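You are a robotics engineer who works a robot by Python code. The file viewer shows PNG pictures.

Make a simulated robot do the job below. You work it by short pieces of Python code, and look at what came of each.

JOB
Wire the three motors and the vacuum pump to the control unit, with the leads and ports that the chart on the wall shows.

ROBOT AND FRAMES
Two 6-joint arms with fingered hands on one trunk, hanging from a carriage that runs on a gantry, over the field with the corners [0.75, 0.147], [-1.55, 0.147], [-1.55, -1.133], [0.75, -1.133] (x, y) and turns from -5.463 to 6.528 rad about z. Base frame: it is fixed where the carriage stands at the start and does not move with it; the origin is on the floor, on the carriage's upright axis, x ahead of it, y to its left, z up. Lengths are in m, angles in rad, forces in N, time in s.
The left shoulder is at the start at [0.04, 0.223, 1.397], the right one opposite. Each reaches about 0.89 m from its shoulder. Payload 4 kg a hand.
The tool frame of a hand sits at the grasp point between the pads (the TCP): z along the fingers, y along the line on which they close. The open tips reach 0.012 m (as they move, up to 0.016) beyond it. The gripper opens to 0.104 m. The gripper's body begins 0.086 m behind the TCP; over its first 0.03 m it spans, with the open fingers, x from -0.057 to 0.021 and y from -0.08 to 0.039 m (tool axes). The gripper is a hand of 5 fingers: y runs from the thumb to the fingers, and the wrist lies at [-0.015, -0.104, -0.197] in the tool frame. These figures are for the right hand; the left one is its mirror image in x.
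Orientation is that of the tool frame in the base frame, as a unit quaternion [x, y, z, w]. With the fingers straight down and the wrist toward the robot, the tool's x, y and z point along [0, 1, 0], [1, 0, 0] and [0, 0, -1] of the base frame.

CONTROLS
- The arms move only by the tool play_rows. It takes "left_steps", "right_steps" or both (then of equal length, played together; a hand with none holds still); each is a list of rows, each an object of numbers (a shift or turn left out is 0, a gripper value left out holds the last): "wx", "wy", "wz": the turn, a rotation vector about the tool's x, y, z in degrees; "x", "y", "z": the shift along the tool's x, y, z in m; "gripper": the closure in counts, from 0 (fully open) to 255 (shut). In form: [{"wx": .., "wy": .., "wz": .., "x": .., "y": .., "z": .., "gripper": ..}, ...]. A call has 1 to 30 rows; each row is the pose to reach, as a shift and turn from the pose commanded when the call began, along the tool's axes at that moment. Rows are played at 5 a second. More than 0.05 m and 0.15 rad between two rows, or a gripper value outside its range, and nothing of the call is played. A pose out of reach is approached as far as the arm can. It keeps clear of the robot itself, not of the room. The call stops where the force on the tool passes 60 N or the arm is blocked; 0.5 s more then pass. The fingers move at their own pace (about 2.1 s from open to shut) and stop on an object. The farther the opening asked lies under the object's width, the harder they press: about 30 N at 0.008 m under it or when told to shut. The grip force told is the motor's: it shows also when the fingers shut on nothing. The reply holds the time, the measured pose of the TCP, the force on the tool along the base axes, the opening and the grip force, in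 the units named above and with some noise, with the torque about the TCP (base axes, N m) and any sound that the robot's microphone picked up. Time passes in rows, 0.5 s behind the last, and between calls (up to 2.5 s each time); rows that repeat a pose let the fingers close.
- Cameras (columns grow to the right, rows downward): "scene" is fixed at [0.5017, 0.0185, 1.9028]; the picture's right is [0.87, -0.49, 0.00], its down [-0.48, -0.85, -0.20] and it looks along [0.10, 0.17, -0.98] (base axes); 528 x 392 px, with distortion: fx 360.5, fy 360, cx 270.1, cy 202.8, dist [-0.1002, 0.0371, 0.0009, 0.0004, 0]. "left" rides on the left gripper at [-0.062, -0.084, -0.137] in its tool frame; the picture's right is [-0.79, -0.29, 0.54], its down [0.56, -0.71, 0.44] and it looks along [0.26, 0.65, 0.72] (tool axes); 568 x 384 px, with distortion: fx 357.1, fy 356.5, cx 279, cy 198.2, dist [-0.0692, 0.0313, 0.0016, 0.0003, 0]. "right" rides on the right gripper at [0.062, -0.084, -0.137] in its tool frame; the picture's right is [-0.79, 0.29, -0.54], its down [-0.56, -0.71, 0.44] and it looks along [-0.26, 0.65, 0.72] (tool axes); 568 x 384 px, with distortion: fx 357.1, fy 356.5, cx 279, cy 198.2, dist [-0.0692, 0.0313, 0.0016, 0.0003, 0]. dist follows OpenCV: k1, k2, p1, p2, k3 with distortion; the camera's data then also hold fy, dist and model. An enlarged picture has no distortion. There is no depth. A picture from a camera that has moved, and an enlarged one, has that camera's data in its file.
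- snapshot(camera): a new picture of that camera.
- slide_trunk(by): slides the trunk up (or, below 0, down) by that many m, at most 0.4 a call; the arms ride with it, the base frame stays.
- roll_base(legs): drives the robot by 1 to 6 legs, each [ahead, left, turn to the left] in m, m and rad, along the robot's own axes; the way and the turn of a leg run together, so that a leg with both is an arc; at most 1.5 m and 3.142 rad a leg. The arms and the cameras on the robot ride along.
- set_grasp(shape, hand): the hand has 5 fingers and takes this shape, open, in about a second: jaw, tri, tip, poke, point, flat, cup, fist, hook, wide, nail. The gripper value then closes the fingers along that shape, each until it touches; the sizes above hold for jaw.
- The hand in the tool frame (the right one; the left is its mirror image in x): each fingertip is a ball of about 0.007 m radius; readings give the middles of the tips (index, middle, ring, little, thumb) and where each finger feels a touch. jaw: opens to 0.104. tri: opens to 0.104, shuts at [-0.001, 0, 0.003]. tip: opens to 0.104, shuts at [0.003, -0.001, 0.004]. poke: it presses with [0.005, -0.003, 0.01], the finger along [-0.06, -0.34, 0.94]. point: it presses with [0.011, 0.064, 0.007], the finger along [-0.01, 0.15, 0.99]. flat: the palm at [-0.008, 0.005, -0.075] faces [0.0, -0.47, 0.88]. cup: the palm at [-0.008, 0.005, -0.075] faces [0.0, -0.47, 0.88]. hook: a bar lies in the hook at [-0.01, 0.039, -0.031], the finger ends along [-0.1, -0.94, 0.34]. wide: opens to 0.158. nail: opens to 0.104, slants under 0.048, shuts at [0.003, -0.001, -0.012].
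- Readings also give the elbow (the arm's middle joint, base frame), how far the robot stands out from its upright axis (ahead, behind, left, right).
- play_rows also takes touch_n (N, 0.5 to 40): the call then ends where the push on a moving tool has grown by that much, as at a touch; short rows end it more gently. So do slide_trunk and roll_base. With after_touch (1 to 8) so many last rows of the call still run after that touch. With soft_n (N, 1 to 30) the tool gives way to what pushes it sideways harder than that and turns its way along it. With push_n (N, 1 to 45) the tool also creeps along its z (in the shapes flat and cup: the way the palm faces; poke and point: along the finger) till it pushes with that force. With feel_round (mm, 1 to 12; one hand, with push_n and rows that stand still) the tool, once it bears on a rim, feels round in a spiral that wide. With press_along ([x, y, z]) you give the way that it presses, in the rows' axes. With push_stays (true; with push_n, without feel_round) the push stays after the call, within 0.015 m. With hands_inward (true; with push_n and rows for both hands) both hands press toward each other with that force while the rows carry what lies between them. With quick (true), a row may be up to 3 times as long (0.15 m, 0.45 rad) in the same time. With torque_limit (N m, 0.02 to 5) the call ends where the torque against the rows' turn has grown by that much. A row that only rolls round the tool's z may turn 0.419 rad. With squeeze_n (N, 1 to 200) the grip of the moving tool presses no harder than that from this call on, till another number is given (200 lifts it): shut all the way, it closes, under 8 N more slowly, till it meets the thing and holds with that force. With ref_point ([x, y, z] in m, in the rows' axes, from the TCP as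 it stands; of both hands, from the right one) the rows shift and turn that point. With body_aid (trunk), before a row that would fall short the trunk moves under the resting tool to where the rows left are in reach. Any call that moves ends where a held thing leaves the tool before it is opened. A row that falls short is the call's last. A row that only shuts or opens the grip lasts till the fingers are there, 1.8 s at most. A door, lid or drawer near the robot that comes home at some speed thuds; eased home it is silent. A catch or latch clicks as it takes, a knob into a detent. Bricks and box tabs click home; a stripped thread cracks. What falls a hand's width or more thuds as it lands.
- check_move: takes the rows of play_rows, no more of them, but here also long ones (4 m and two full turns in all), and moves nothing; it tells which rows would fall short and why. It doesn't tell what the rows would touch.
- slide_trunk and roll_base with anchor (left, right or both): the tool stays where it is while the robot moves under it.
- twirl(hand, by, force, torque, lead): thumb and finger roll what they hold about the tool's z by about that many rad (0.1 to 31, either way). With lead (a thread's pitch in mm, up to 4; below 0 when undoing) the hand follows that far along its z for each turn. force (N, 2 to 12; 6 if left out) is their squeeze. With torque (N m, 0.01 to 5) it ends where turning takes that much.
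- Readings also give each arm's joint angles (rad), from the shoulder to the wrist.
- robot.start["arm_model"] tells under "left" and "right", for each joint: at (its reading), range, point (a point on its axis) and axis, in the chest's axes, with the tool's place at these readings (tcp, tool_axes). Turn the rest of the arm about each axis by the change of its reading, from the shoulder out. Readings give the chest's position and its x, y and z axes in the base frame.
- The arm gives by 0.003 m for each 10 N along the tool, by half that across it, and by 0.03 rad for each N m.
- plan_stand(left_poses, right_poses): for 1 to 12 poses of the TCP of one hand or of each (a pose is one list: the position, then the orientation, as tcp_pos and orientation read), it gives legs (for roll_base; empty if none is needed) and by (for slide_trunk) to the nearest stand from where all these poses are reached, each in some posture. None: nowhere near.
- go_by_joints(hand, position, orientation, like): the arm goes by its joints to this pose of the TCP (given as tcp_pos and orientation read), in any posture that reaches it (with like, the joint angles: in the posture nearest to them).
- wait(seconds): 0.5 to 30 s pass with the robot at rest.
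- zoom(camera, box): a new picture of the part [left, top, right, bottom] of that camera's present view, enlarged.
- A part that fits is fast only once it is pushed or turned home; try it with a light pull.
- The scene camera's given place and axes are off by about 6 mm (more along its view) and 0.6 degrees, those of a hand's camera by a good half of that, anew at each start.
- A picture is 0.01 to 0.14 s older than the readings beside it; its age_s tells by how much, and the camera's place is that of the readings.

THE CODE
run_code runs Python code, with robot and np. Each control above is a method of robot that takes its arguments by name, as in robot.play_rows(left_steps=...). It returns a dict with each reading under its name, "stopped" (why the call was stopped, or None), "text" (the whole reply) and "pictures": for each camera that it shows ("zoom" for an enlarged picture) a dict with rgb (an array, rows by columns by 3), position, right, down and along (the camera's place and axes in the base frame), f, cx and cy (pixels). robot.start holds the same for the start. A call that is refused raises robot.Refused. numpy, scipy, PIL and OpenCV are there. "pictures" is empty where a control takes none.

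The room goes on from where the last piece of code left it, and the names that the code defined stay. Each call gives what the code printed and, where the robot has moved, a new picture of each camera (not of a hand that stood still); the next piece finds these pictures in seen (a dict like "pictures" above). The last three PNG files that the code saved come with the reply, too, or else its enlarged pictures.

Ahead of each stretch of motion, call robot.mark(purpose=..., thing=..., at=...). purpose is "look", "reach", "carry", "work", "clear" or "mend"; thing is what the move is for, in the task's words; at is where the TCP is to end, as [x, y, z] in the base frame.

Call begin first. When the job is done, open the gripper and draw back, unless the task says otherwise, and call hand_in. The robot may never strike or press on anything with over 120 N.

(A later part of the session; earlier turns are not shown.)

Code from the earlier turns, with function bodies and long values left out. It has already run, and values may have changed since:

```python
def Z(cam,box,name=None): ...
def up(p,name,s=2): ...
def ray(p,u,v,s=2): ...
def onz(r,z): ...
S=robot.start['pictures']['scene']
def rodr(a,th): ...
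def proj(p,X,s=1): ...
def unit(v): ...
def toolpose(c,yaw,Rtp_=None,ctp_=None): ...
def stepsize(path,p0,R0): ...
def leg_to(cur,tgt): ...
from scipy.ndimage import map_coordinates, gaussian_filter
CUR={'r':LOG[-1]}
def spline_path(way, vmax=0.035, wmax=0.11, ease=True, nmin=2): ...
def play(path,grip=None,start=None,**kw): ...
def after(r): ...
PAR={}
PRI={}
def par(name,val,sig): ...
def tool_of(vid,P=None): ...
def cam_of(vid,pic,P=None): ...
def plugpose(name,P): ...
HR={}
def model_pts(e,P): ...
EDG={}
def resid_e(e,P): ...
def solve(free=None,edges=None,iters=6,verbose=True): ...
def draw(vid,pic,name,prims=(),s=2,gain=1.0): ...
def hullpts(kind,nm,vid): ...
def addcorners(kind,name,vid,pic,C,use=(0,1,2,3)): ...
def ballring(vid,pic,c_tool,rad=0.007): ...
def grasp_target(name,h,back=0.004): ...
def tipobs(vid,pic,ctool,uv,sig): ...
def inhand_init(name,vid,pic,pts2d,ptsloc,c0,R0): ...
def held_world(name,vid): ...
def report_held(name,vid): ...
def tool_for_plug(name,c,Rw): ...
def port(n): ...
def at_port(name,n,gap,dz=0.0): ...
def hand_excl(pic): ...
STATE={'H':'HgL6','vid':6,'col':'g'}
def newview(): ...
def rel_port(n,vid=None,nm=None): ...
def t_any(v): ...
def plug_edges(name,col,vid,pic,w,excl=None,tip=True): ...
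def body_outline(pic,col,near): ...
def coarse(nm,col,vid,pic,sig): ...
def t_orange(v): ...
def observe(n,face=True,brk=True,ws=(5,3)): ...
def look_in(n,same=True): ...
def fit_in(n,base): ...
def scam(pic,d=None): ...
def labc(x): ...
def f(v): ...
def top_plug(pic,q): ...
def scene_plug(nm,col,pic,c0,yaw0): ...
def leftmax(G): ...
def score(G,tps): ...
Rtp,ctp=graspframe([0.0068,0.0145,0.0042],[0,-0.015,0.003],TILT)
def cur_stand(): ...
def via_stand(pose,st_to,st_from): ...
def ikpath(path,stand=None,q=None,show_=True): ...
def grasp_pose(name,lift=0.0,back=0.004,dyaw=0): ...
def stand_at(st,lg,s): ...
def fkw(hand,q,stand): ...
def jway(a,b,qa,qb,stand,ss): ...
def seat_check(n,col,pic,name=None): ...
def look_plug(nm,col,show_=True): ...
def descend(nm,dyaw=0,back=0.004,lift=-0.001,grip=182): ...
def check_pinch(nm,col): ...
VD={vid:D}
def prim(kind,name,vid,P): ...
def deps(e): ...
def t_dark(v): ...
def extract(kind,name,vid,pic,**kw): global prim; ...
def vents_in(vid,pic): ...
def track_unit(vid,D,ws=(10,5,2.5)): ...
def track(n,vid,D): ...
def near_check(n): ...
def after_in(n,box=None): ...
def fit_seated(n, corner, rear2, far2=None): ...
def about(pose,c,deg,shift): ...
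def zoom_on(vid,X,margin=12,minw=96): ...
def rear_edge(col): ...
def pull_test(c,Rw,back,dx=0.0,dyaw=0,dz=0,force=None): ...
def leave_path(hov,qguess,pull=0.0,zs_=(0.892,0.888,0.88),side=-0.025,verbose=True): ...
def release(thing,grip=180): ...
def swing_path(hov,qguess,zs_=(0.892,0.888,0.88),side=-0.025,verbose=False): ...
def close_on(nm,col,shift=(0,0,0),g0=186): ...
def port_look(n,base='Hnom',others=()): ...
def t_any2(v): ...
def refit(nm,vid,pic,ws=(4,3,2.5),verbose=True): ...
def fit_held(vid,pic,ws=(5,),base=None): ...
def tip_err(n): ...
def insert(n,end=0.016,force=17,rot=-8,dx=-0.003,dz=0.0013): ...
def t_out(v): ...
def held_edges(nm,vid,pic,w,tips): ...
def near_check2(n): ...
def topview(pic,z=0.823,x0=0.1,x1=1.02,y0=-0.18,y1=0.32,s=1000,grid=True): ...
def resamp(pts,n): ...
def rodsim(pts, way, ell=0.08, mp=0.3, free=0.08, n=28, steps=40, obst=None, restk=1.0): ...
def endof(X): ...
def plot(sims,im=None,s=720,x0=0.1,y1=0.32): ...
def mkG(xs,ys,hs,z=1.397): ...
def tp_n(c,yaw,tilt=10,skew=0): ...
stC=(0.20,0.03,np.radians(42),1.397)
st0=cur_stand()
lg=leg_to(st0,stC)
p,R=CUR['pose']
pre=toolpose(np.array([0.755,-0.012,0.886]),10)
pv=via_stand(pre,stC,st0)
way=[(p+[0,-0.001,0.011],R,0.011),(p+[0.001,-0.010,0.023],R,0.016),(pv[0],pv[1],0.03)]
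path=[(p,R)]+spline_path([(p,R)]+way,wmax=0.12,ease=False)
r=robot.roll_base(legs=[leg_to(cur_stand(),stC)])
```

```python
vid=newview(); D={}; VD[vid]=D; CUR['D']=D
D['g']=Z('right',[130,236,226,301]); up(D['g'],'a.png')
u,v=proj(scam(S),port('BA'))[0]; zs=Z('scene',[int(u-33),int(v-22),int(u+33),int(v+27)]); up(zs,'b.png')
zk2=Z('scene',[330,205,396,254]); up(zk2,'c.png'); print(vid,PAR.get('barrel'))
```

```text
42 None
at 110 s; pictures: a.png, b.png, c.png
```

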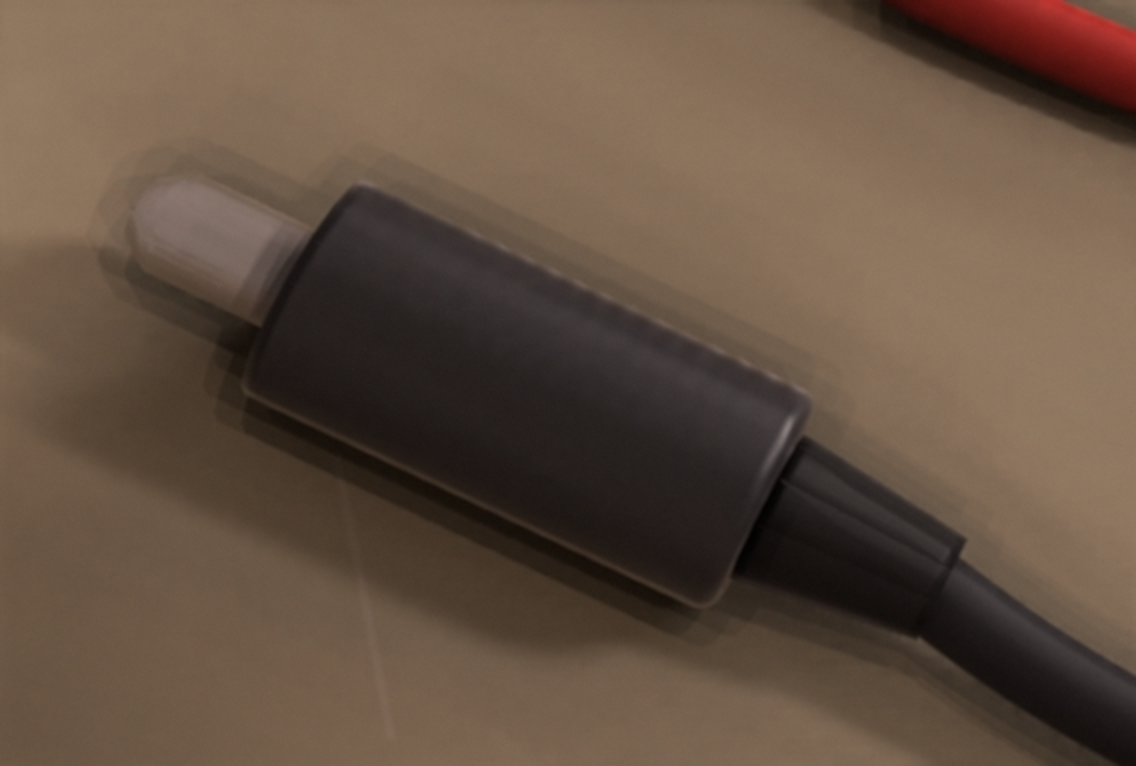

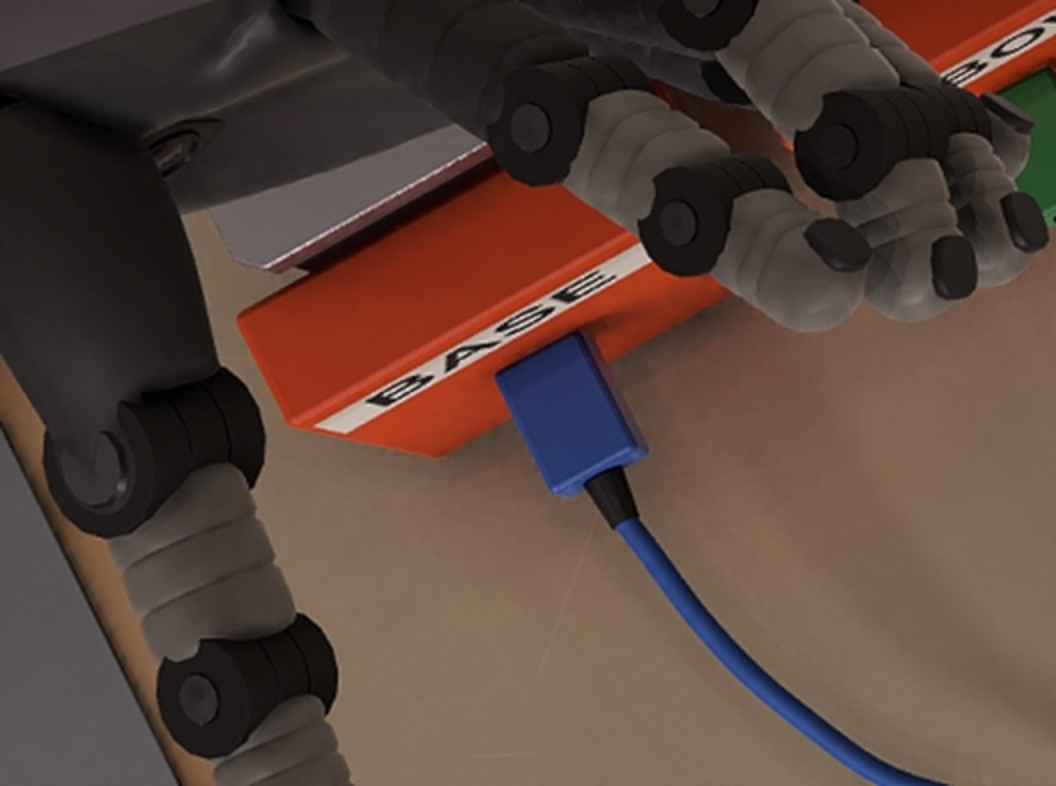

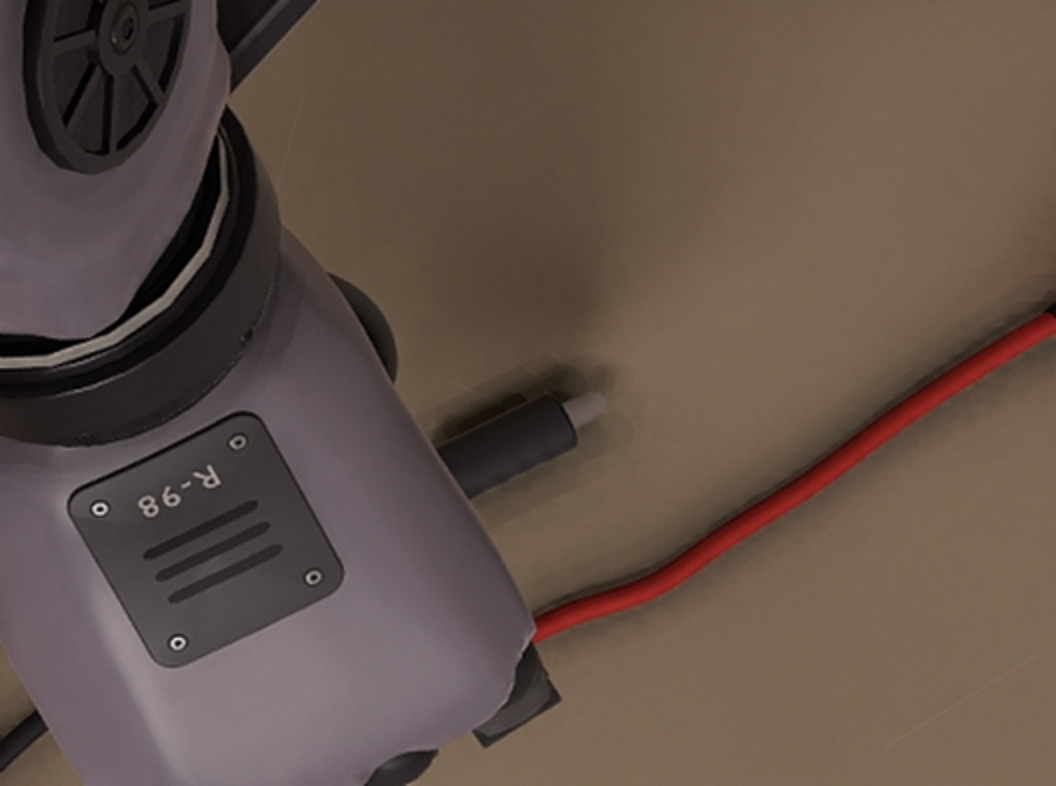

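```python
_prim2=prim; _deps1=deps; _hull0=hullpts
par('barrel',[0.026,0.0116],[0.001,0.001]); par('pin',[0.009,0.0052],[0.001,0.001])
def prim(kind,name,vid,P):
    if kind in('bar','pin'):
        c,R=plugpose(name,P)
        if name.startswith('H'):
            p,Rt_=tool_of(vid,P); c=p+Rt_@c; R=Rt_@R
        L,Dm=P['barrel']; lp,dp=P['pin']
        if kind=='bar': return c,R,np.array([L,Dm,Dm]),0.0008
        return c+R[:,0]*(L/2+(lp-dp/2)/2),R,np.array([lp+dp/2,dp,dp]),dp/2
    return _prim2(kind,name,vid,P)
def deps(e):
    if e['kind'] in('bar','pin'): return {e['name'],'v%s'%e['vid'],'mount','barrel','pin','Zt'}
    return _deps1(e)
_ph=np.linspace(0,2*np.pi,48,endpoint=False)
def hullpts(kind,nm,vid):
    if kind in('bar','pin'):
        c,R,d,r_=prim(kind,nm,vid,PAR); h=np.maximum(d/2-r_,0)
        X=[np.c_[np.full(48,sg*(h[0]+r_*np.cos(a))),(h[1]+r_*np.sin(a))*np.cos(_ph),(h[1]+r_*np.sin(a))*np.sin(_ph)] for sg in(-1,1) for a in np.linspace(0,np.pi/2,6)]
        return c+np.vstack(X)@R.T
    return _hull0(kind,nm,vid)
def extract_cyl(kind,name,vid,pic,w=4.0,test=None,gmin=1.5,keep=None):
    cam=cam_of(vid,pic); c,R,d,r_=prim(kind,name,vid,PAR); h=np.maximum(d/2-r_,1e-9); eye=R.T@(cam['position']-c); Cs=[];Ss=[];Ts=[]
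    f0=np.arctan2(eye[2],eye[1]); df=np.arccos(d[1]/2/np.hypot(eye[1],eye[2])); X_=np.eye(3)[0]
    for f in(f0-df,f0+df):
        rd=np.array([0,np.cos(f),np.sin(f)])
        for u in (np.linspace(-0.9,0.9,28) if kind=='bar' else np.linspace(-0.6,1,10)): Cs.append(rd+X_*u);Ss.append(rd);Ts.append(X_)
    if kind=='bar':
        for sg in(-1,1):
            capvis=eye[0]*sg>d[0]/2
            for f in f0+(np.pi if capvis else 0)+np.linspace(-1.05,1.05,20):
                rd=np.array([0,np.cos(f),np.sin(f)]); t=np.cross(X_,rd); cc=rd+sg*X_; s=unit(np.cross(t,cc*h-eye)); s*=np.sign(s[0]*sg)
                Cs.append(cc);Ss.append(s);Ts.append(t)
    else:
        v=unit(eye-X_*h[0]); a=unit(X_-v*v[0]); b=np.cross(v,a)
        for f in np.linspace(-1.35,1.35,14): Cs.append(X_);Ss.append(a*np.cos(f)+b*np.sin(f));Ts.append(b*np.cos(f)-a*np.sin(f))
    e=dict(kind=kind,name=name,vid=vid,pic=pic,c=np.array(Cs),s=np.array(Ss))
    X=model_pts(e,PAR); uv=proj(cam,X); tt=proj(cam,X+1e-4*np.array(Ts)@R.T)-uv; tt/=np.linalg.norm(tt,axis=1)[:,None]
    nr=np.c_[tt[:,1],-tt[:,0]]; nr*=np.sign(((proj(cam,X+1e-4*e['s']@R.T)-uv)*nr).sum(1))[:,None]
    img=gaussian_filter(pic['rgb'].astype(float),(0.7,0.7,0)); o=np.arange(-w-3,w+3.01,0.2); Pp=uv[:,None]+o[None,:,None]*nr[:,None]
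    v=np.mean([np.stack([map_coordinates(img[...,k],[Pp[...,1]+j*tt[:,1:2],Pp[...,0]+j*tt[:,0:1]],order=1,mode='nearest') for k in range(3)],-1) for j in(-1,0,1)],0)
    v=gaussian_filter(v,(0,2,0)); g=test(v); g[:,np.abs(o)>w]=0; k=g.argmax(1); gm=g.max(1); pt=uv+o[k][:,None]*nr; Hh,Ww=pic['rgb'].shape[:2]
    m=(gm>gmin)&(np.abs(o[k])<w-0.1)&(pt[:,0]>3)&(pt[:,0]<Ww-4)&(pt[:,1]>3)&(pt[:,1]<Hh-4)
    if kind=='bar': m&=~((e['c'][:,0]==-1)&(np.abs(np.sin(np.arctan2(e['c'][:,2],e['c'][:,1])-f0))<0.68))
    if keep is not None: m&=keep(e['c']*h+r_*e['s'],uv)
    e.update(c=e['c'][m],s=e['s'][m],pt=pt[m],n=nr[m]); EDG[(kind,name,vid,id(pic))]=e; return e
def t_warm(v):
    # outward rise of warmth (table is brown, plug is neutral), free of shadows
    q=(v[...,0]-v[...,2])/(v.sum(-1)/3+6); return np.gradient(q,axis=1)/0.2*100
cam=cam_of(42,D['g'])
a=onz(cam,np.array([302,287])/2,0.827) if False else None
```

```text
at 110 s; pictures: none, as the robot has not moved
```

```python
par('TkR',[0.798,-0.0175,np.radians(-5),0,0,0],[0.003,0.003,0.06,1e-5,0.015,0.0002])
def dark_outline(pic,seed,thr=None):
    im=gaussian_filter(pic['rgb'].astype(float),(1,1,0)); q=(im[...,0]-im[...,2])/(im.sum(-1)/3+6); lum=im.mean(-1)
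    m=((q<(thr or 0.27))&(lum<70)).astype(np.uint8); return m
def cyl_edges(nm,vid,pic,w,keep=None,keep_pin=None):
    extract_cyl('bar',nm,vid,pic,w=w,test=t_warm,gmin=0.8,keep=keep); extract_cyl('pin',nm,vid,pic,w=w,test=t_warm,gmin=0.5,keep=keep_pin)
for w in (25,12,6,3):
    cyl_edges('TkR',42,D['g'],w); solve(free=['TkR']+(['barrel','pin'] if w<10 else []),iters=5,verbose=w==3)
draw(42,D['g'],'a.png',gain=1.4); print(np.degrees(PAR['TkR'][2]))
```

```text
TkR [797.5  -17.22 -77.1   -0.    -5.34  -0.  ] +- [ 0.06  0.08  5.76  0.01 14.15  0.2 ]
barrel [25.85 11.68] +- [0.14 0.04]
pin [9.42 5.11] +- [0.11 0.04]
res [('bTkR:42', 79, 0.23), ('pTkR:42', 23, 0.14)]
-4.417301025584848
at 110 s; pictures: a.png
```

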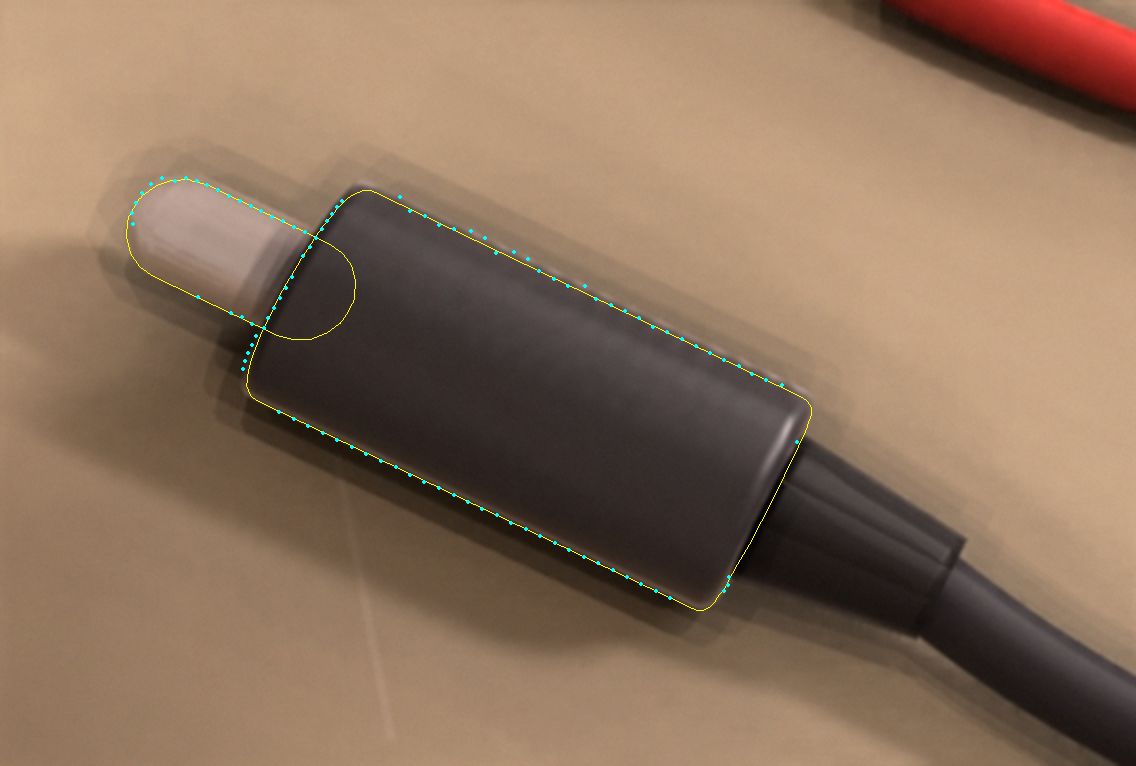

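```python
r=robot.set_grasp(shape='nail',hand='right'); after(r); print(r['right_fingertips'])
c,Rp=plugpose('TkR',PAR)
hov=tp_n(c-Rp[:,0]*0.006+[0,0,0.032],-2,12)
path=spline_path([CUR['pose'],hov],vmax=0.010,wmax=0.04); print(len(path)); ikpath(path)
r=play(path,194); print(r['right_fingertips'])
zf=Z('right',[190,150,400,340]); up(zf,'a.png')
```

```text
t 110.9 stopped None tcp [0.7483, -0.0122, 0.8888] F [0.1, -0.2, 0.0] M [-0.02, 0.01, 0.01] w 0.1019 ff 0.0
  tips [0.01, 0.0534, 0.0051] [0.0002, -0.0589, 0.0019] q [0.08, 0.021, 0.0, 1.539, -0.6, -1.888, 2.33] chest [0.2014, 0.0284, 1.398]
[[0.01, 0.0534, 0.0051], [-0.0099, -0.003, -0.0469], [-0.0259, -0.007, -0.0551], [-0.0426, -0.009, -0.062], [0.0002, -0.0589, 0.0019]]
7
ik: min margin 0.11 min sv 0.117 max err 0.0000 end q [ 0.27  0.1   0.    1.17 -0.42 -1.87  2.55]
t 112.8 stopped None tcp [0.7893, -0.017, 0.8461] F [-0.7, 0.3, 0.2] M [-0.02, 0.02, 0.01] w 0.0286 ff 2.3
  tips [0.008, 0.0193, -0.0116] [-0.0004, -0.0221, -0.0122] q [0.267, 0.101, 0.0, 1.175, -0.422, -1.868, 2.552] chest [0.2012, 0.0284, 1.398]
  > right joints allow a turn about the tool's z of: [0.349, -5.236]
[[0.008, 0.0193, -0.0116], [-0.0099, -0.003, -0.0469], [-0.0259, -0.007, -0.0551], [-0.0426, -0.009, -0.062], [-0.0004, -0.0221, -0.0122]]
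at 113 s; pictures: scene, right, a.png
```

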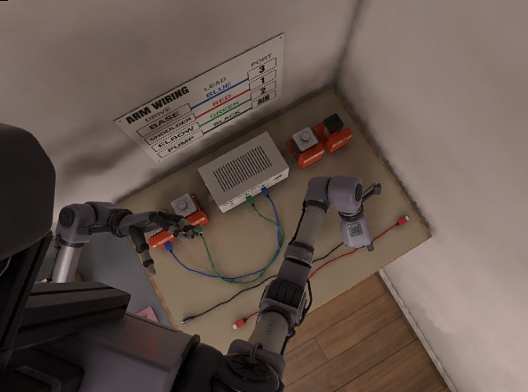

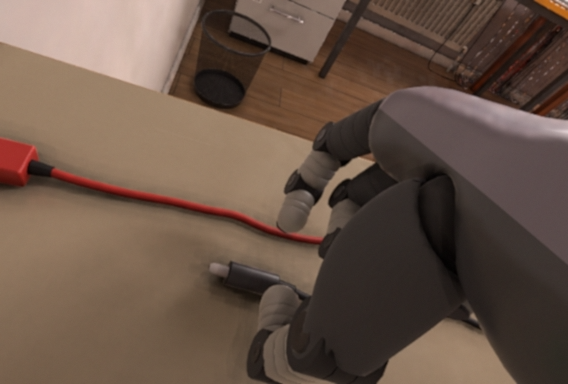

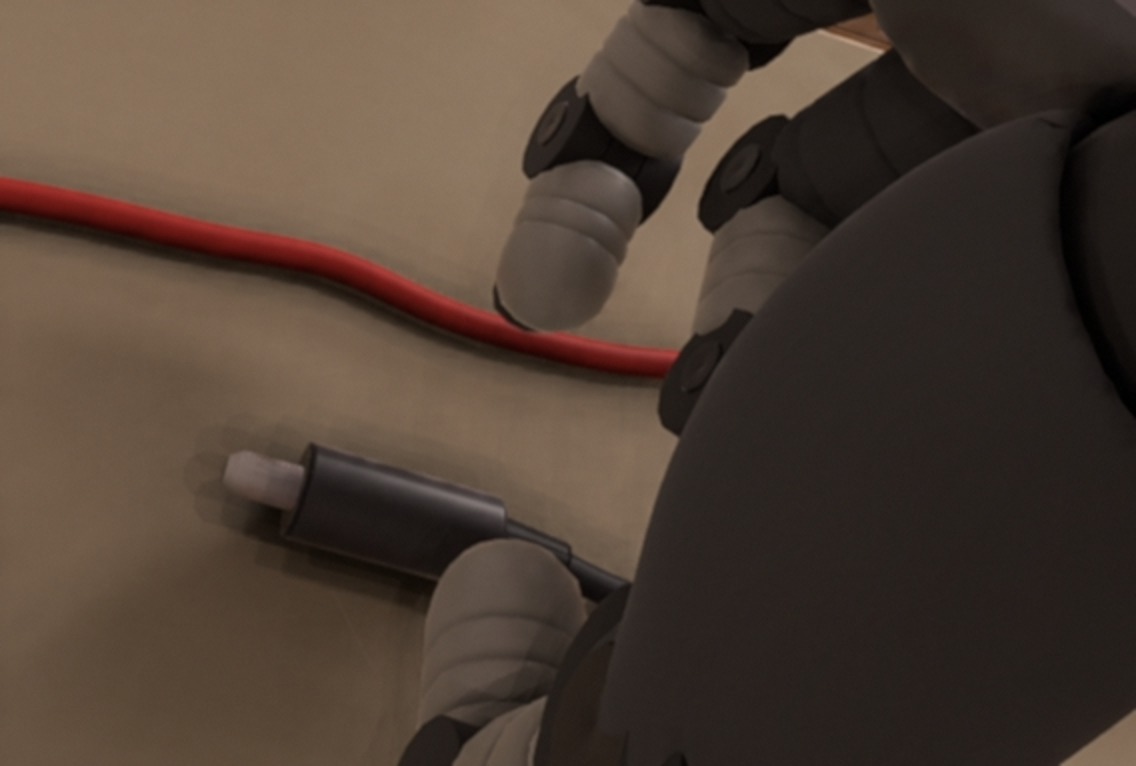

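```python
vid=newview(); D={}; VD[vid]=D; CUR['D']=D
cam=cam_of(vid,zf); p,R=tool_of(vid)
def tool_pt(cam,uv,x):
    o,d=ray(cam,(uv[0]+.5)/2-.5,(uv[1]+.5)/2-.5); o=R.T@(o-p); d=R.T@d; return o+d*(x-o[0])/d[0]
for nm_,uv,x in [('mid PIP',(740,168),-0.002),('mid DIP',(702,368),-0.003),('idx DIP',(552,122),0.0155),('idx nail',(505,305),0.008),('idx tip',(555,275),0.008),('thumb tip',(505,600),-0.0004),('thumb IP',(440,760),0.008)]:
    print(nm_,tool_pt(cam,uv,x).round(4))
D['g']=zoom_on(vid,np.vstack([hullpts('bar','TkR',vid),hullpts('pin','TkR',vid)]),margin=15)
PRI['TkR']=(PAR['TkR'].copy(),np.array([0.002,0.002,0.04,1e-5,0.015,0.0002]))
keep=lambda L,uv:~((L[:,0]<-0.004)&(L[:,1]>-0.001))
for w in (12,6,3):
    cyl_edges('TkR',vid,D['g'],w,keep=keep); solve(free=['TkR','v%d'%vid,'v42']+(['barrel','pin'] if w<5 else []),iters=5,verbose=w==3)
draw(vid,D['g'],'a.png',gain=1.4); print(np.degrees(PAR['TkR'][2]))
up(Z('right',[215,255,345,384]),'b.png')
print(robot.snapshot(camera='right').keys())
```

```text
mid PIP [-0.002   0.2206  0.2021]
mid DIP [-0.003   0.1522  0.1637]
idx DIP [0.0155 0.3055 0.3175]
idx nail [0.008  0.2401 0.2921]
idx tip [0.008  0.2222 0.2535]
thumb tip [-0.0004  0.1259  0.1969]
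thumb IP [0.008  0.0689 0.1409]
TkR [797.55 -17.22 -71.89  -0.   -15.09  -0.  ] +- [0.35 0.38 3.54 0.01 7.8  0.2 ]
v43 [-0.02 -0.01 -0.04 -0.   -0.05 -0.17] +- [0.36 0.36 0.37 1.   0.98 0.91]
v42 [0.02 0.01 0.04 0.01 0.08 0.16] +- [0.36 0.36 0.42 1.   0.98 0.91]
barrel [25.82 11.69] +- [0.1  0.03]
pin [9.34 5.15] +- [0.06 0.03]
res [('bTkR:42', 79, 0.24), ('pTkR:42', 23, 0.2), ('bTkR:43', 56, 0.31), ('pTkR:43', 25, 0.35)]
-4.1192276671512165
dict_keys(['stopped', 'text', 'taken', 'pictures'])
at 113 s; pictures: a.png, b.png
```

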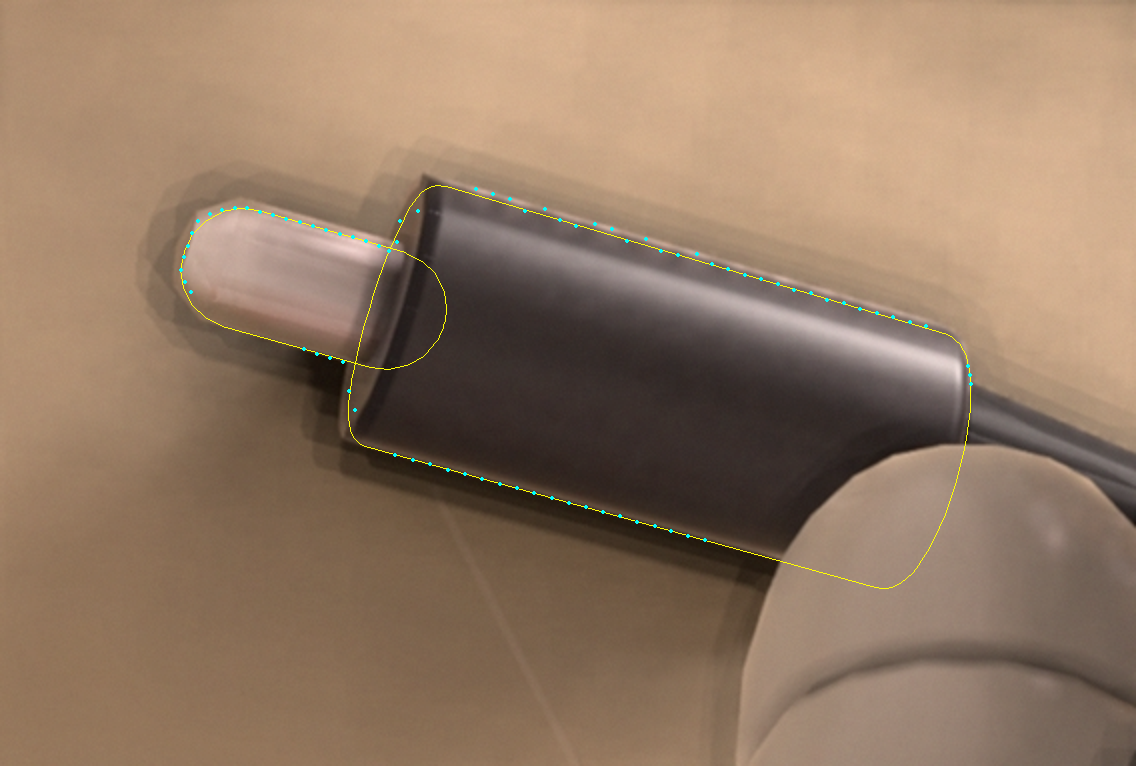

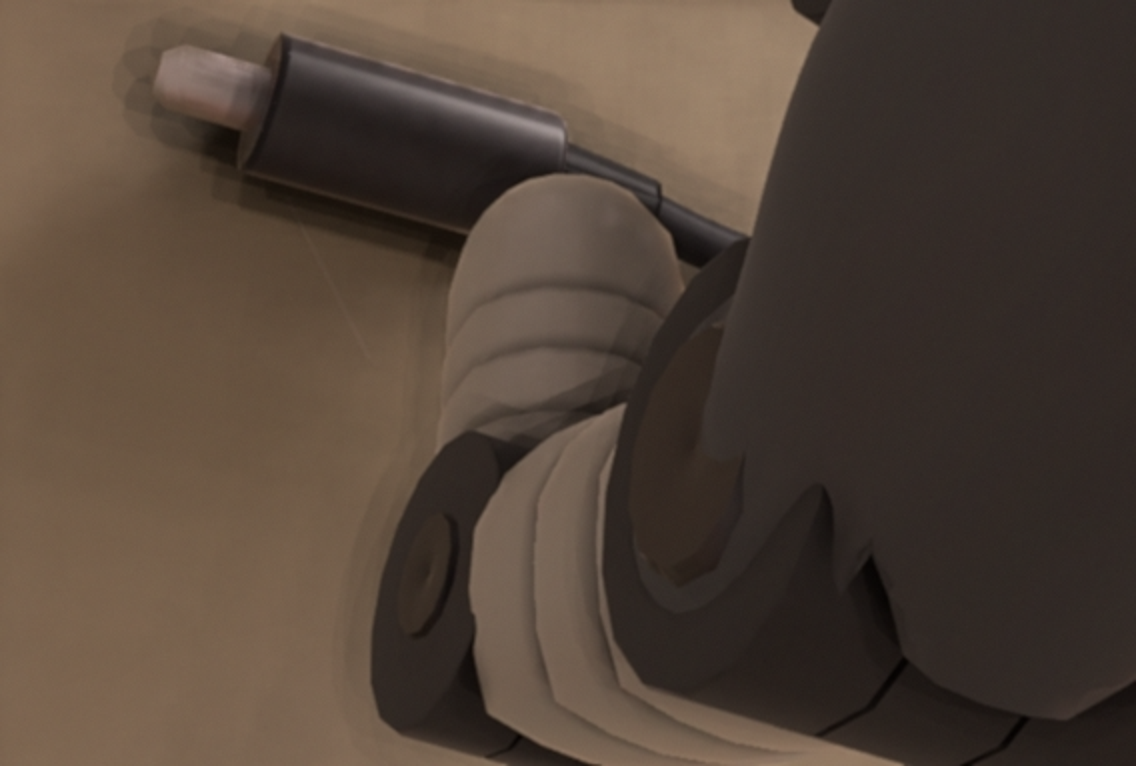

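```python
def tool_pt(cam,uv,x):
    o,d=ray(cam,*uv); o=R.T@(o-p); d=R.T@d; return o+d*(x-o[0])/d[0]
cam=cam_of(43,zf); p,R=tool_of(43)
for nm_,uv,x in [('mid PIP',(740,168),-0.002),('mid DIP',(702,368),-0.003),('idx DIP',(552,122),0.0155),('idx nail',(505,305),0.008),('idx tip',(555,275),0.008),('thumb tip',(505,600),-0.0004)]:
    print(nm_,tool_pt(cam,uv,x).round(4))
zt=Z('right',[215,255,345,384]); cam=cam_of(43,zt)
for nm_,uv,x in [('thumb tip',(560,270),-0.0004),('thumb IP',(428,575),0.0085),('thumb MP',(680,455),0.010)]: print(nm_,tool_pt(cam,uv,x).round(4))
print([proj(cam,p+R@np.array(CUR['r']['right_fingertips'][4]),2)])
def t_edge(v):
    # outermost strong change: luminance or warmth
    l=np.log(v.mean(-1)+4); q=(v[...,0]-v[...,2])/(v.sum(-1)/3+6)
    g=np.hypot(np.gradient(l,axis=1)*60,np.gradient(q,axis=1)*250)/0.2
    return g*np.linspace(0.7,1.3,g.shape[1])
def cyl_edges(nm,vid,pic,w,keep=None,keep_pin=None,test=None):
    extract_cyl('bar',nm,vid,pic,w=w,test=test or t_edge,gmin=1.5,keep=keep); extract_cyl('pin',nm,vid,pic,w=w,test=test or t_edge,gmin=1.5,keep=keep_pin)
for w in (4,3,2.5):
    cyl_edges('TkR',43,VD[43]['g'],w,keep=keep); cyl_edges('TkR',42,VD[42]['g'],w); solve(free=['TkR','v43','v42','barrel','pin'],iters=5,verbose=w==2.5)
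draw(43,VD[43]['g'],'a.png',gain=1.4);draw(42,VD[42]['g'],'b.png',gain=1.4); print(np.degrees(PAR['TkR'][2]))
```

```text
mid PIP [-0.002   0.0341 -0.0287]
mid DIP [-0.003   0.0047 -0.0298]
idx DIP [ 0.0155  0.0392 -0.0116]
idx nail [0.008  0.0203 0.0001]
idx tip [ 0.008   0.0193 -0.0113]
thumb tip [-0.0004 -0.018  -0.0081]
thumb tip [-0.0004 -0.0185 -0.0078]
thumb IP [ 0.0085 -0.046  -0.0219]
thumb MP [ 0.01   -0.0439 -0.0475]
[array([[579.5251, 303.1093]])]
TkR [797.69 -17.3  -68.42  -0.   -32.6   -0.  ] +- [0.36 0.38 2.79 0.01 6.03 0.2 ]
v43 [-0.13 -0.03 -0.08  0.   -0.07 -0.34] +- [0.36 0.36 0.39 1.   0.99 0.93]
v42 [0.12 0.03 0.09 0.01 0.15 0.35] +- [0.36 0.36 0.43 1.   0.98 0.93]
barrel [26.1  11.92] +- [0.1  0.04]
pin [9.1  5.54] +- [0.05 0.03]
res [('bTkR:42', 79, 0.55), ('pTkR:42', 33, 0.35), ('bTkR:43', 67, 0.82), ('pTkR:43', 33, 0.34)]
-3.919928299233208
at 113 s; pictures: a.png, b.png
```

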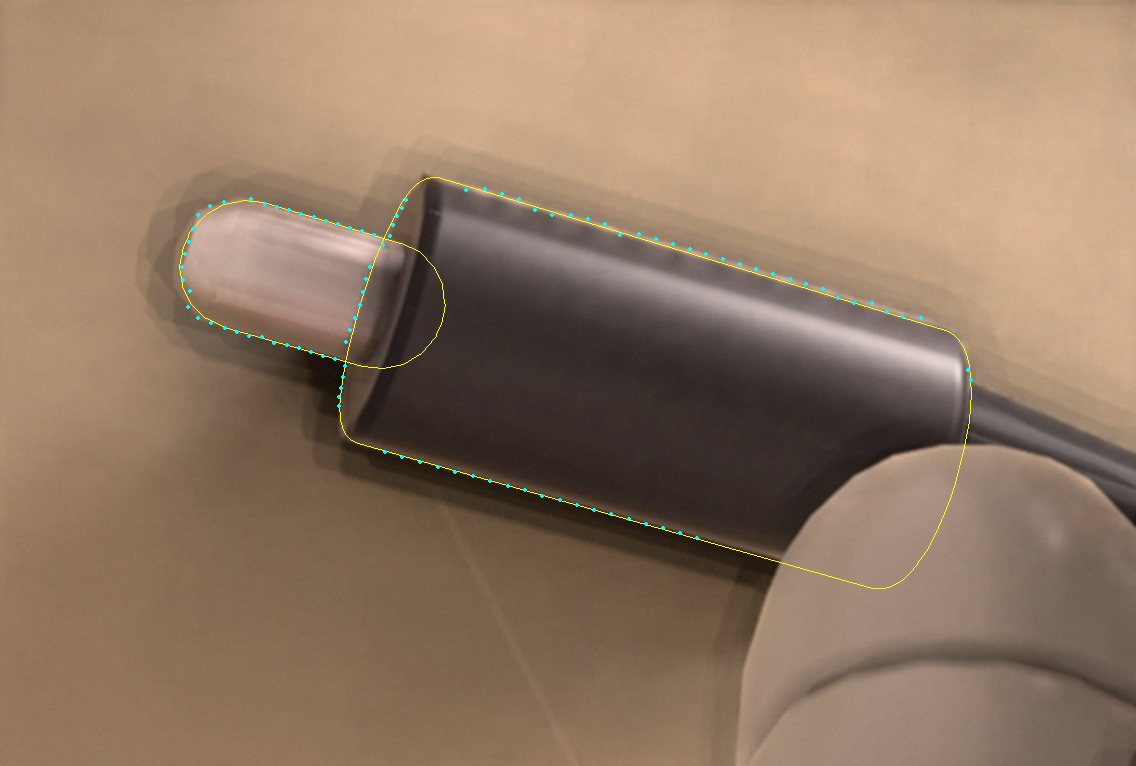

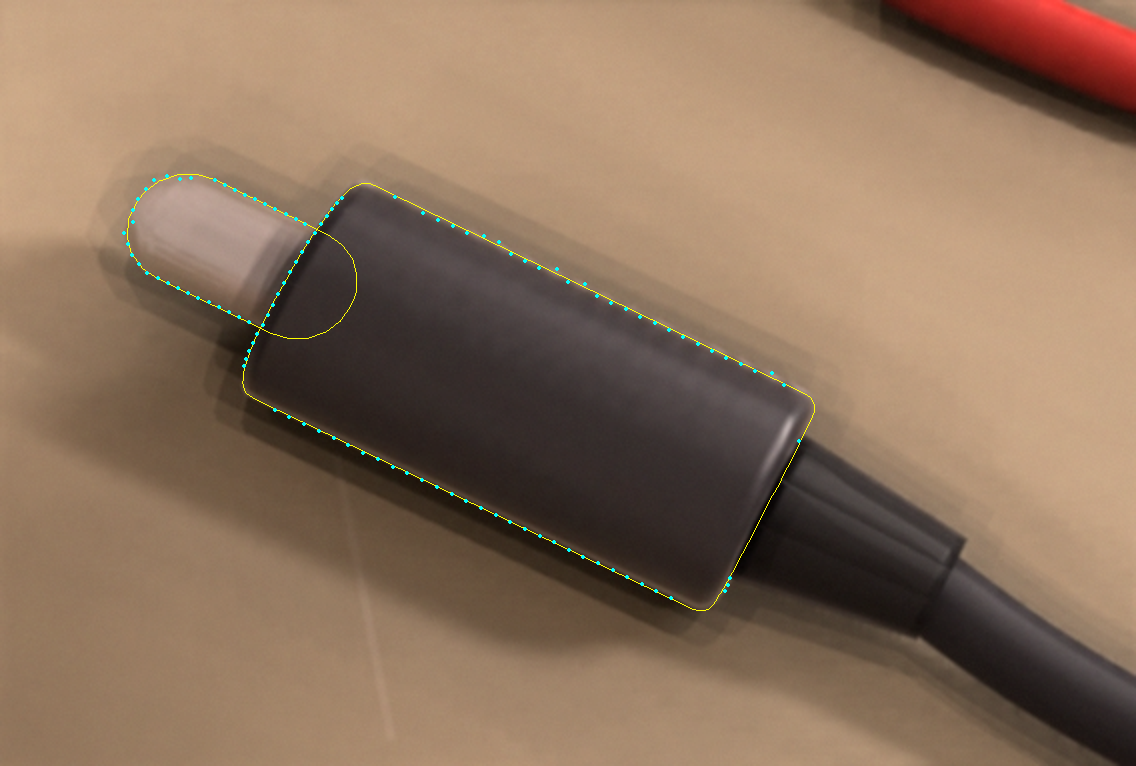

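```python
PAR['barrel']=np.array([0.026,0.012]); PAR['pin']=np.array([0.009,0.0055]); PRI['TkR'][1][4]=0.003; PRI['TkR'][0][4]=0
solve(free=['TkR','v43','v42'],iters=5); CUR['pose']=tool_of(43)
def kframe(tilt=12,yv=(-0.25,-0.968,-0.015)):
    y=unit(np.array(yv)); z=unit(np.array([0,0,-1.])-y*(-y[2])); x=np.cross(y,z); A=np.c_[x,y,z]
    return A@rodr([0,1,0],np.radians(tilt))
Rtk=kframe(); print(Rtk.round(3)); ctk=np.array([0.0035,-0.0013,-0.012])
def kpose(nm,h,back=0.0065,dyaw=0):
    c,Rp=plugpose(nm,PAR); c=c-Rp[:,0]*back; c[2]=PAR['Zt'][0]+h
    return toolpose(c,np.degrees(PAR[nm][2])+dyaw,Rtk,ctk)
way=[kpose('TkR',0.022)+(0.014,),kpose('TkR',0.012)+(0.007,),kpose('TkR',0.0080)+(0.003,)]
path=spline_path([CUR['pose']]+way,ease=False); print(len(path),stepsize(path,*CUR['pose'])); ikpath(path); print(np.array([a for a,b in path]).round(4).T, CUR['pose'][0], path[-1][1][:,2])
```

```text
TkR [797.75 -17.2  -78.45   0.    -1.31   0.09] +- [0.35 0.36 1.75 0.01 2.83 0.18]
v43 [-0.23 -0.06 -0.44 -0.01 -0.01 -0.27] +- [0.35 0.36 0.29 1.   0.98 0.92]
v42 [ 0.21  0.06 -0.1   0.03  0.16  0.28] +- [0.35 0.36 0.36 1.   0.98 0.92]
res [('bTkR:42', 79, 0.77), ('pTkR:42', 33, 0.23), ('bTkR:43', 67, 0.41), ('pTkR:43', 33, 0.66)]
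[[ 0.946 -0.25   0.205]
 [-0.248 -0.968 -0.038]
 [ 0.208 -0.015 -0.978]]
4 (np.float64(0.0141), 0.0642)
ik: min margin 0.17 min sv 0.106 max err 0.0002 end q [ 0.29  0.11  0.    1.06 -0.37 -1.79  2.66]
[[ 0.7901  0.7901  0.7901  0.7901]
 [-0.0172 -0.0172 -0.0172 -0.0172]
 [ 0.832   0.8239  0.8191  0.8166]] [ 0.7899 -0.0168  0.8461] [ 0.2061 -0.0312 -0.978 ]
at 113 s; pictures: none, as the robot has not moved
```

```python
r=play(path,198)
def check_pinch_k(nm,test=None):
    c0=PAR[nm].copy(); vid=newview(); pic=Z('right',[210,225,320,299]); CUR['D']={'g':pic}; VD[vid]=CUR['D']
    PRI[nm]=(PAR[nm].copy(),np.array([0.002,0.002,0.04,1e-5,0.003,0.0001])); PRI[nm][0][3:]=0
    for k in [k for k,e in EDG.items() if e['name']==nm]: del EDG[k]
    for w in (12,6,3):
        cyl_edges(nm,vid,pic,w,keep=lambda L,uv:~((L[:,0]<0.002)&(L[:,1]>-0.001))); solve(free=[nm],iters=4,verbose=False)
    CUR['pose']=tool_of(vid); p,R=CUR['pose']; c,Rp=plugpose(nm,PAR)
    T=[Rp.T@(p+R@np.array(CUR['r']['right_fingertips'][i])-c) for i in (0,4)]
    print('plug moved by',((PAR[nm]-c0)[:2]*1000).round(1),'tips in plug frame',T,'touch',[(Rp.T@(p+R@np.array(t)-c)).round(4) for t in CUR['r'].get('right_touch',[]) if t])
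    draw(vid,pic,'a.png',gain=1.4); return (T[0]+T[1])/2,Rp
mid,Rp=check_pinch_k('TkR')
```

```text
t 113.9 stopped None tcp [0.7903, -0.0169, 0.8174] F [0.4, 0.6, 0.5] M [0.02, 0.0, 0.01] w 0.0238 ff 0.1
  tips [0.0081, 0.0169, -0.0121] [0.0012, -0.0201, -0.0132] q [0.293, 0.108, 0.0, 1.063, -0.363, -1.796, 2.651] chest [0.2014, 0.0284, 1.398]
  > right joints allow a turn about the tool's z of: [0.349, -5.411]
plug moved by [ 0.3 -0.5] tips in plug frame [array([-0.0062, -0.0184,  0.0035]), array([-0.0036,  0.0191,  0.0046])] touch []
at 114 s; pictures: scene, right, a.png
```

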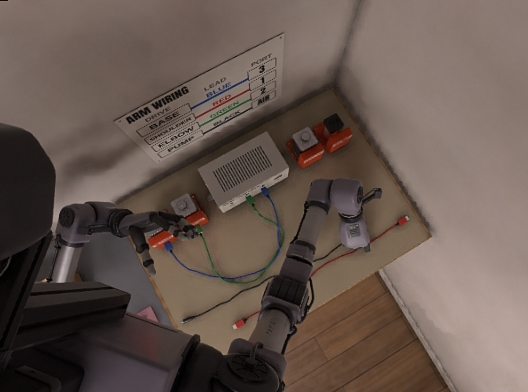

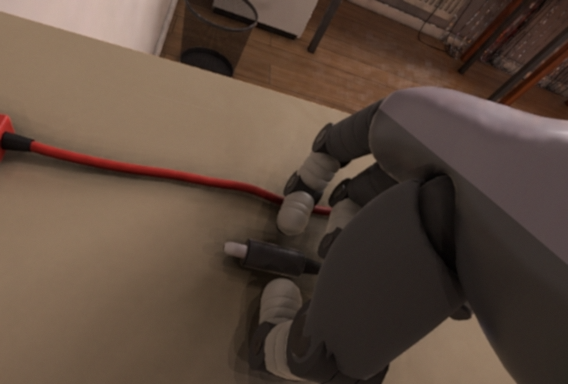

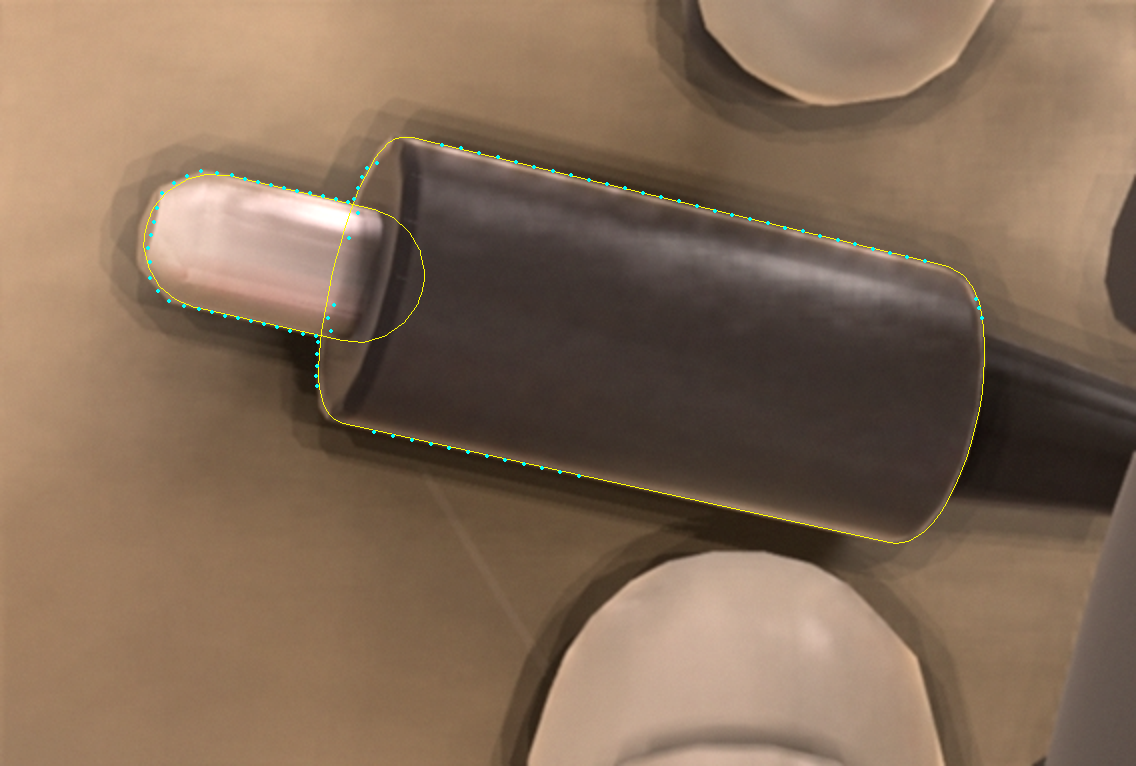

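```python
p,R=CUR['pose']; sh=Rp@np.array([-0.0014,-0.0003,-0.0018]); t1=(p+sh,R)
r=play([(p+0.6*sh,R),t1,t1],push_n=2.5); print(r['text'][-300:])
mid,Rp=check_pinch_k('TkR')
```

```text
t 114.8 stopped None tcp [0.7906, -0.0181, 0.8136] F [-1.3, -0.4, 4.9] M [-0.06, -0.01, -0.01] w 0.0241 ff 0.0
  tips [0.0081, 0.0169, -0.0121] [0.0012, -0.0201, -0.0132] q [0.291, 0.106, 0.0, 1.051, -0.365, -1.785, 2.656] chest [0.2014, 0.0284, 1.3981]
  > right_touch: [[0.003, 0.0133, -0.0054], -, -, -, [-0.0034, -0.0137, -0.0056]]
  > right joints allow a turn about the tool's z of: [0.349, -5.411]
urn about the tool's z of: [0.349, -5.411]
trunk travel left (down, up): [-0.65, 0.15]
robot x, y, heading: [0.2005, 0.0293, 0.733]
stands out: [0.518, 0.168, 0.29, 0.471]
chest position: [0.2014, 0.0284, 1.3981]
chest axes: [[0.7412, 0.6713, 0.0001], [-0.6713, 0.7412, -0.0001], [-0.0001, 0.0, 1.0]]
plug moved by [0.7 0.2] tips in plug frame [array([-0.0071, -0.0193,  0.    ]), array([-0.0045,  0.0183,  0.001 ])] touch [array([-0.0096, -0.0146, -0.0074]), array([-0.0089,  0.0131, -0.0076])]
at 115 s; pictures: scene, right, a.png
```

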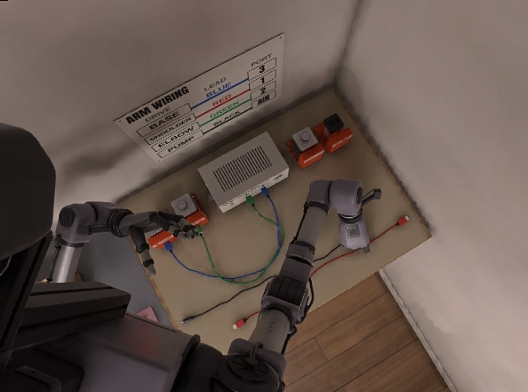

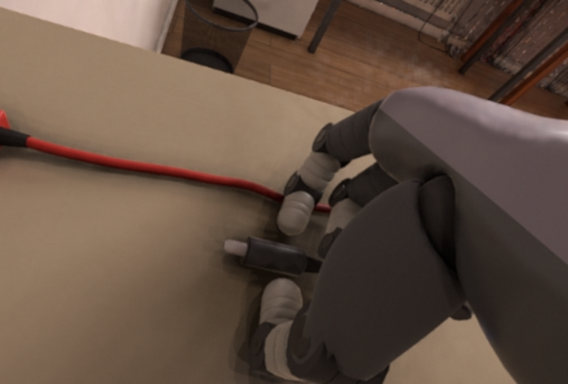

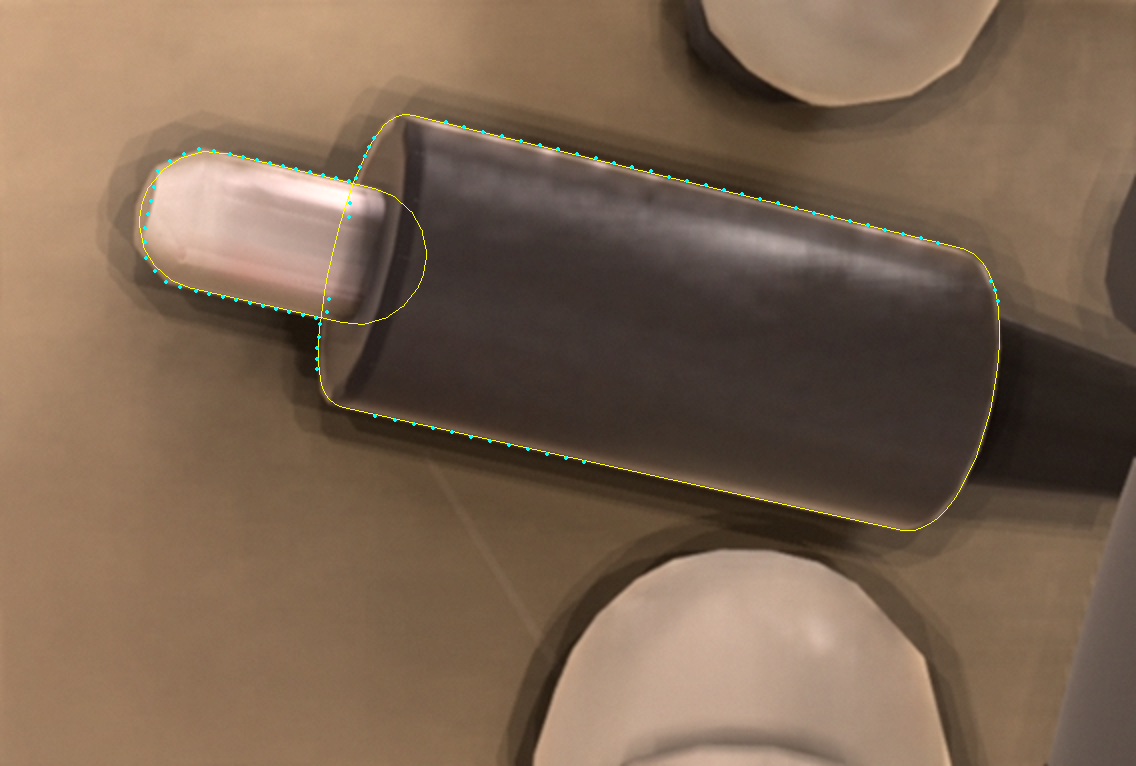

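```python
p,R=CUR['pose']; t1=(p+Rp@np.array([-0.0003,0.0003,0.0009]),R)
r=play([t1,t1],grip=[255,255])
def fit_held_k(vid,pic,base,ws=(14,7,4,3),sig=(0.002,0.002,0.002,1e-5,0.08,0.15),keep=None,keep_pin=None):
    nm='Hk%d'%vid; c,Rh=plugpose(base,PAR); HR[nm]=Rh; par(nm,np.r_[c,0,0,0],sig)
    ft=CUR['r']['right_fingertips']; cam=cam_of(vid,pic); p,R=tool_of(vid)
    def kp(L,uv):
        m=np.ones(len(L),bool)
        for i,rad in((0,0.0085),(4,0.0105)):
            X=p+R@np.array(ft[i]); rp=rad/np.linalg.norm(X-cam['position'])*pic['f']; m&=np.linalg.norm(uv-proj(cam,X)[0],axis=1)>rp
        m&=~((L[:,0]<-0.004)&(L[:,1]>-0.001))
        return m if keep is None else m&keep(L,uv)
    for w in ws:
        cyl_edges(nm,vid,pic,w,keep=kp,keep_pin=keep_pin); solve(free=[nm],iters=4,verbose=w==ws[-1])
    STATE['H']=nm; STATE['col']='k'; return nm
def held_k(base):
    vid=newview(); pic=Z('right',[210,220,320,294]); CUR['D']={'g':pic}; VD[vid]=CUR['D']
    if base[0]=='T':
        c,Rp=plugpose(base,PAR); p,R=tool_of(vid); base='Hkinit'; HR[base]=R.T@Rp; par(base,np.r_[R.T@(c-p),0,0,0],1e-6)
    nm=fit_held_k(vid,pic,base); CUR['pose']=tool_of(vid); report_held(nm,vid); draw(vid,pic,'a.png',gain=1.4)
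held_k('TkR')
```

```text
t 115.7 stopped None tcp [0.7893, -0.0188, 0.8146] F [-0.9, -1.7, 3.1] M [-0.06, -0.03, -0.01] w 0.0106 ff 0.1
  tips [0.0072, 0.0113, -0.011] [0.0008, -0.0137, -0.0131] q [0.29, 0.106, 0.0, 1.059, -0.365, -1.791, 2.656] chest [0.2015, 0.0282, 1.398]
  > right_touch: [[0.003, 0.0062, -0.006], -, -, -, [-0.0014, -0.0084, -0.0078]]
  > right joints allow a turn about the tool's z of: [0.349, -5.411]
Hk46 [10.14 -3.54 -9.34 -0.   46.69 -2.78] +- [0.06 0.12 0.2  0.01 9.18 4.69]
res [('bHk46:46', 45, 0.22), ('pHk46:46', 34, 0.7)]
plug centre [ 0.7982 -0.0188  0.827 ] yaw,pitch(down+),roll [-4.41  2.66 -0.  ] tip [ 0.8201 -0.0204  0.826 ]
 tips in plug frame [array([-0.0069, -0.0136,  0.0002]), array([-0.0072,  0.0123,  0.0018])] touch [array([-0.0083, -0.0077, -0.0055]), array([-0.0092,  0.0076, -0.0041])]
at 116 s; pictures: scene, right, a.png
```

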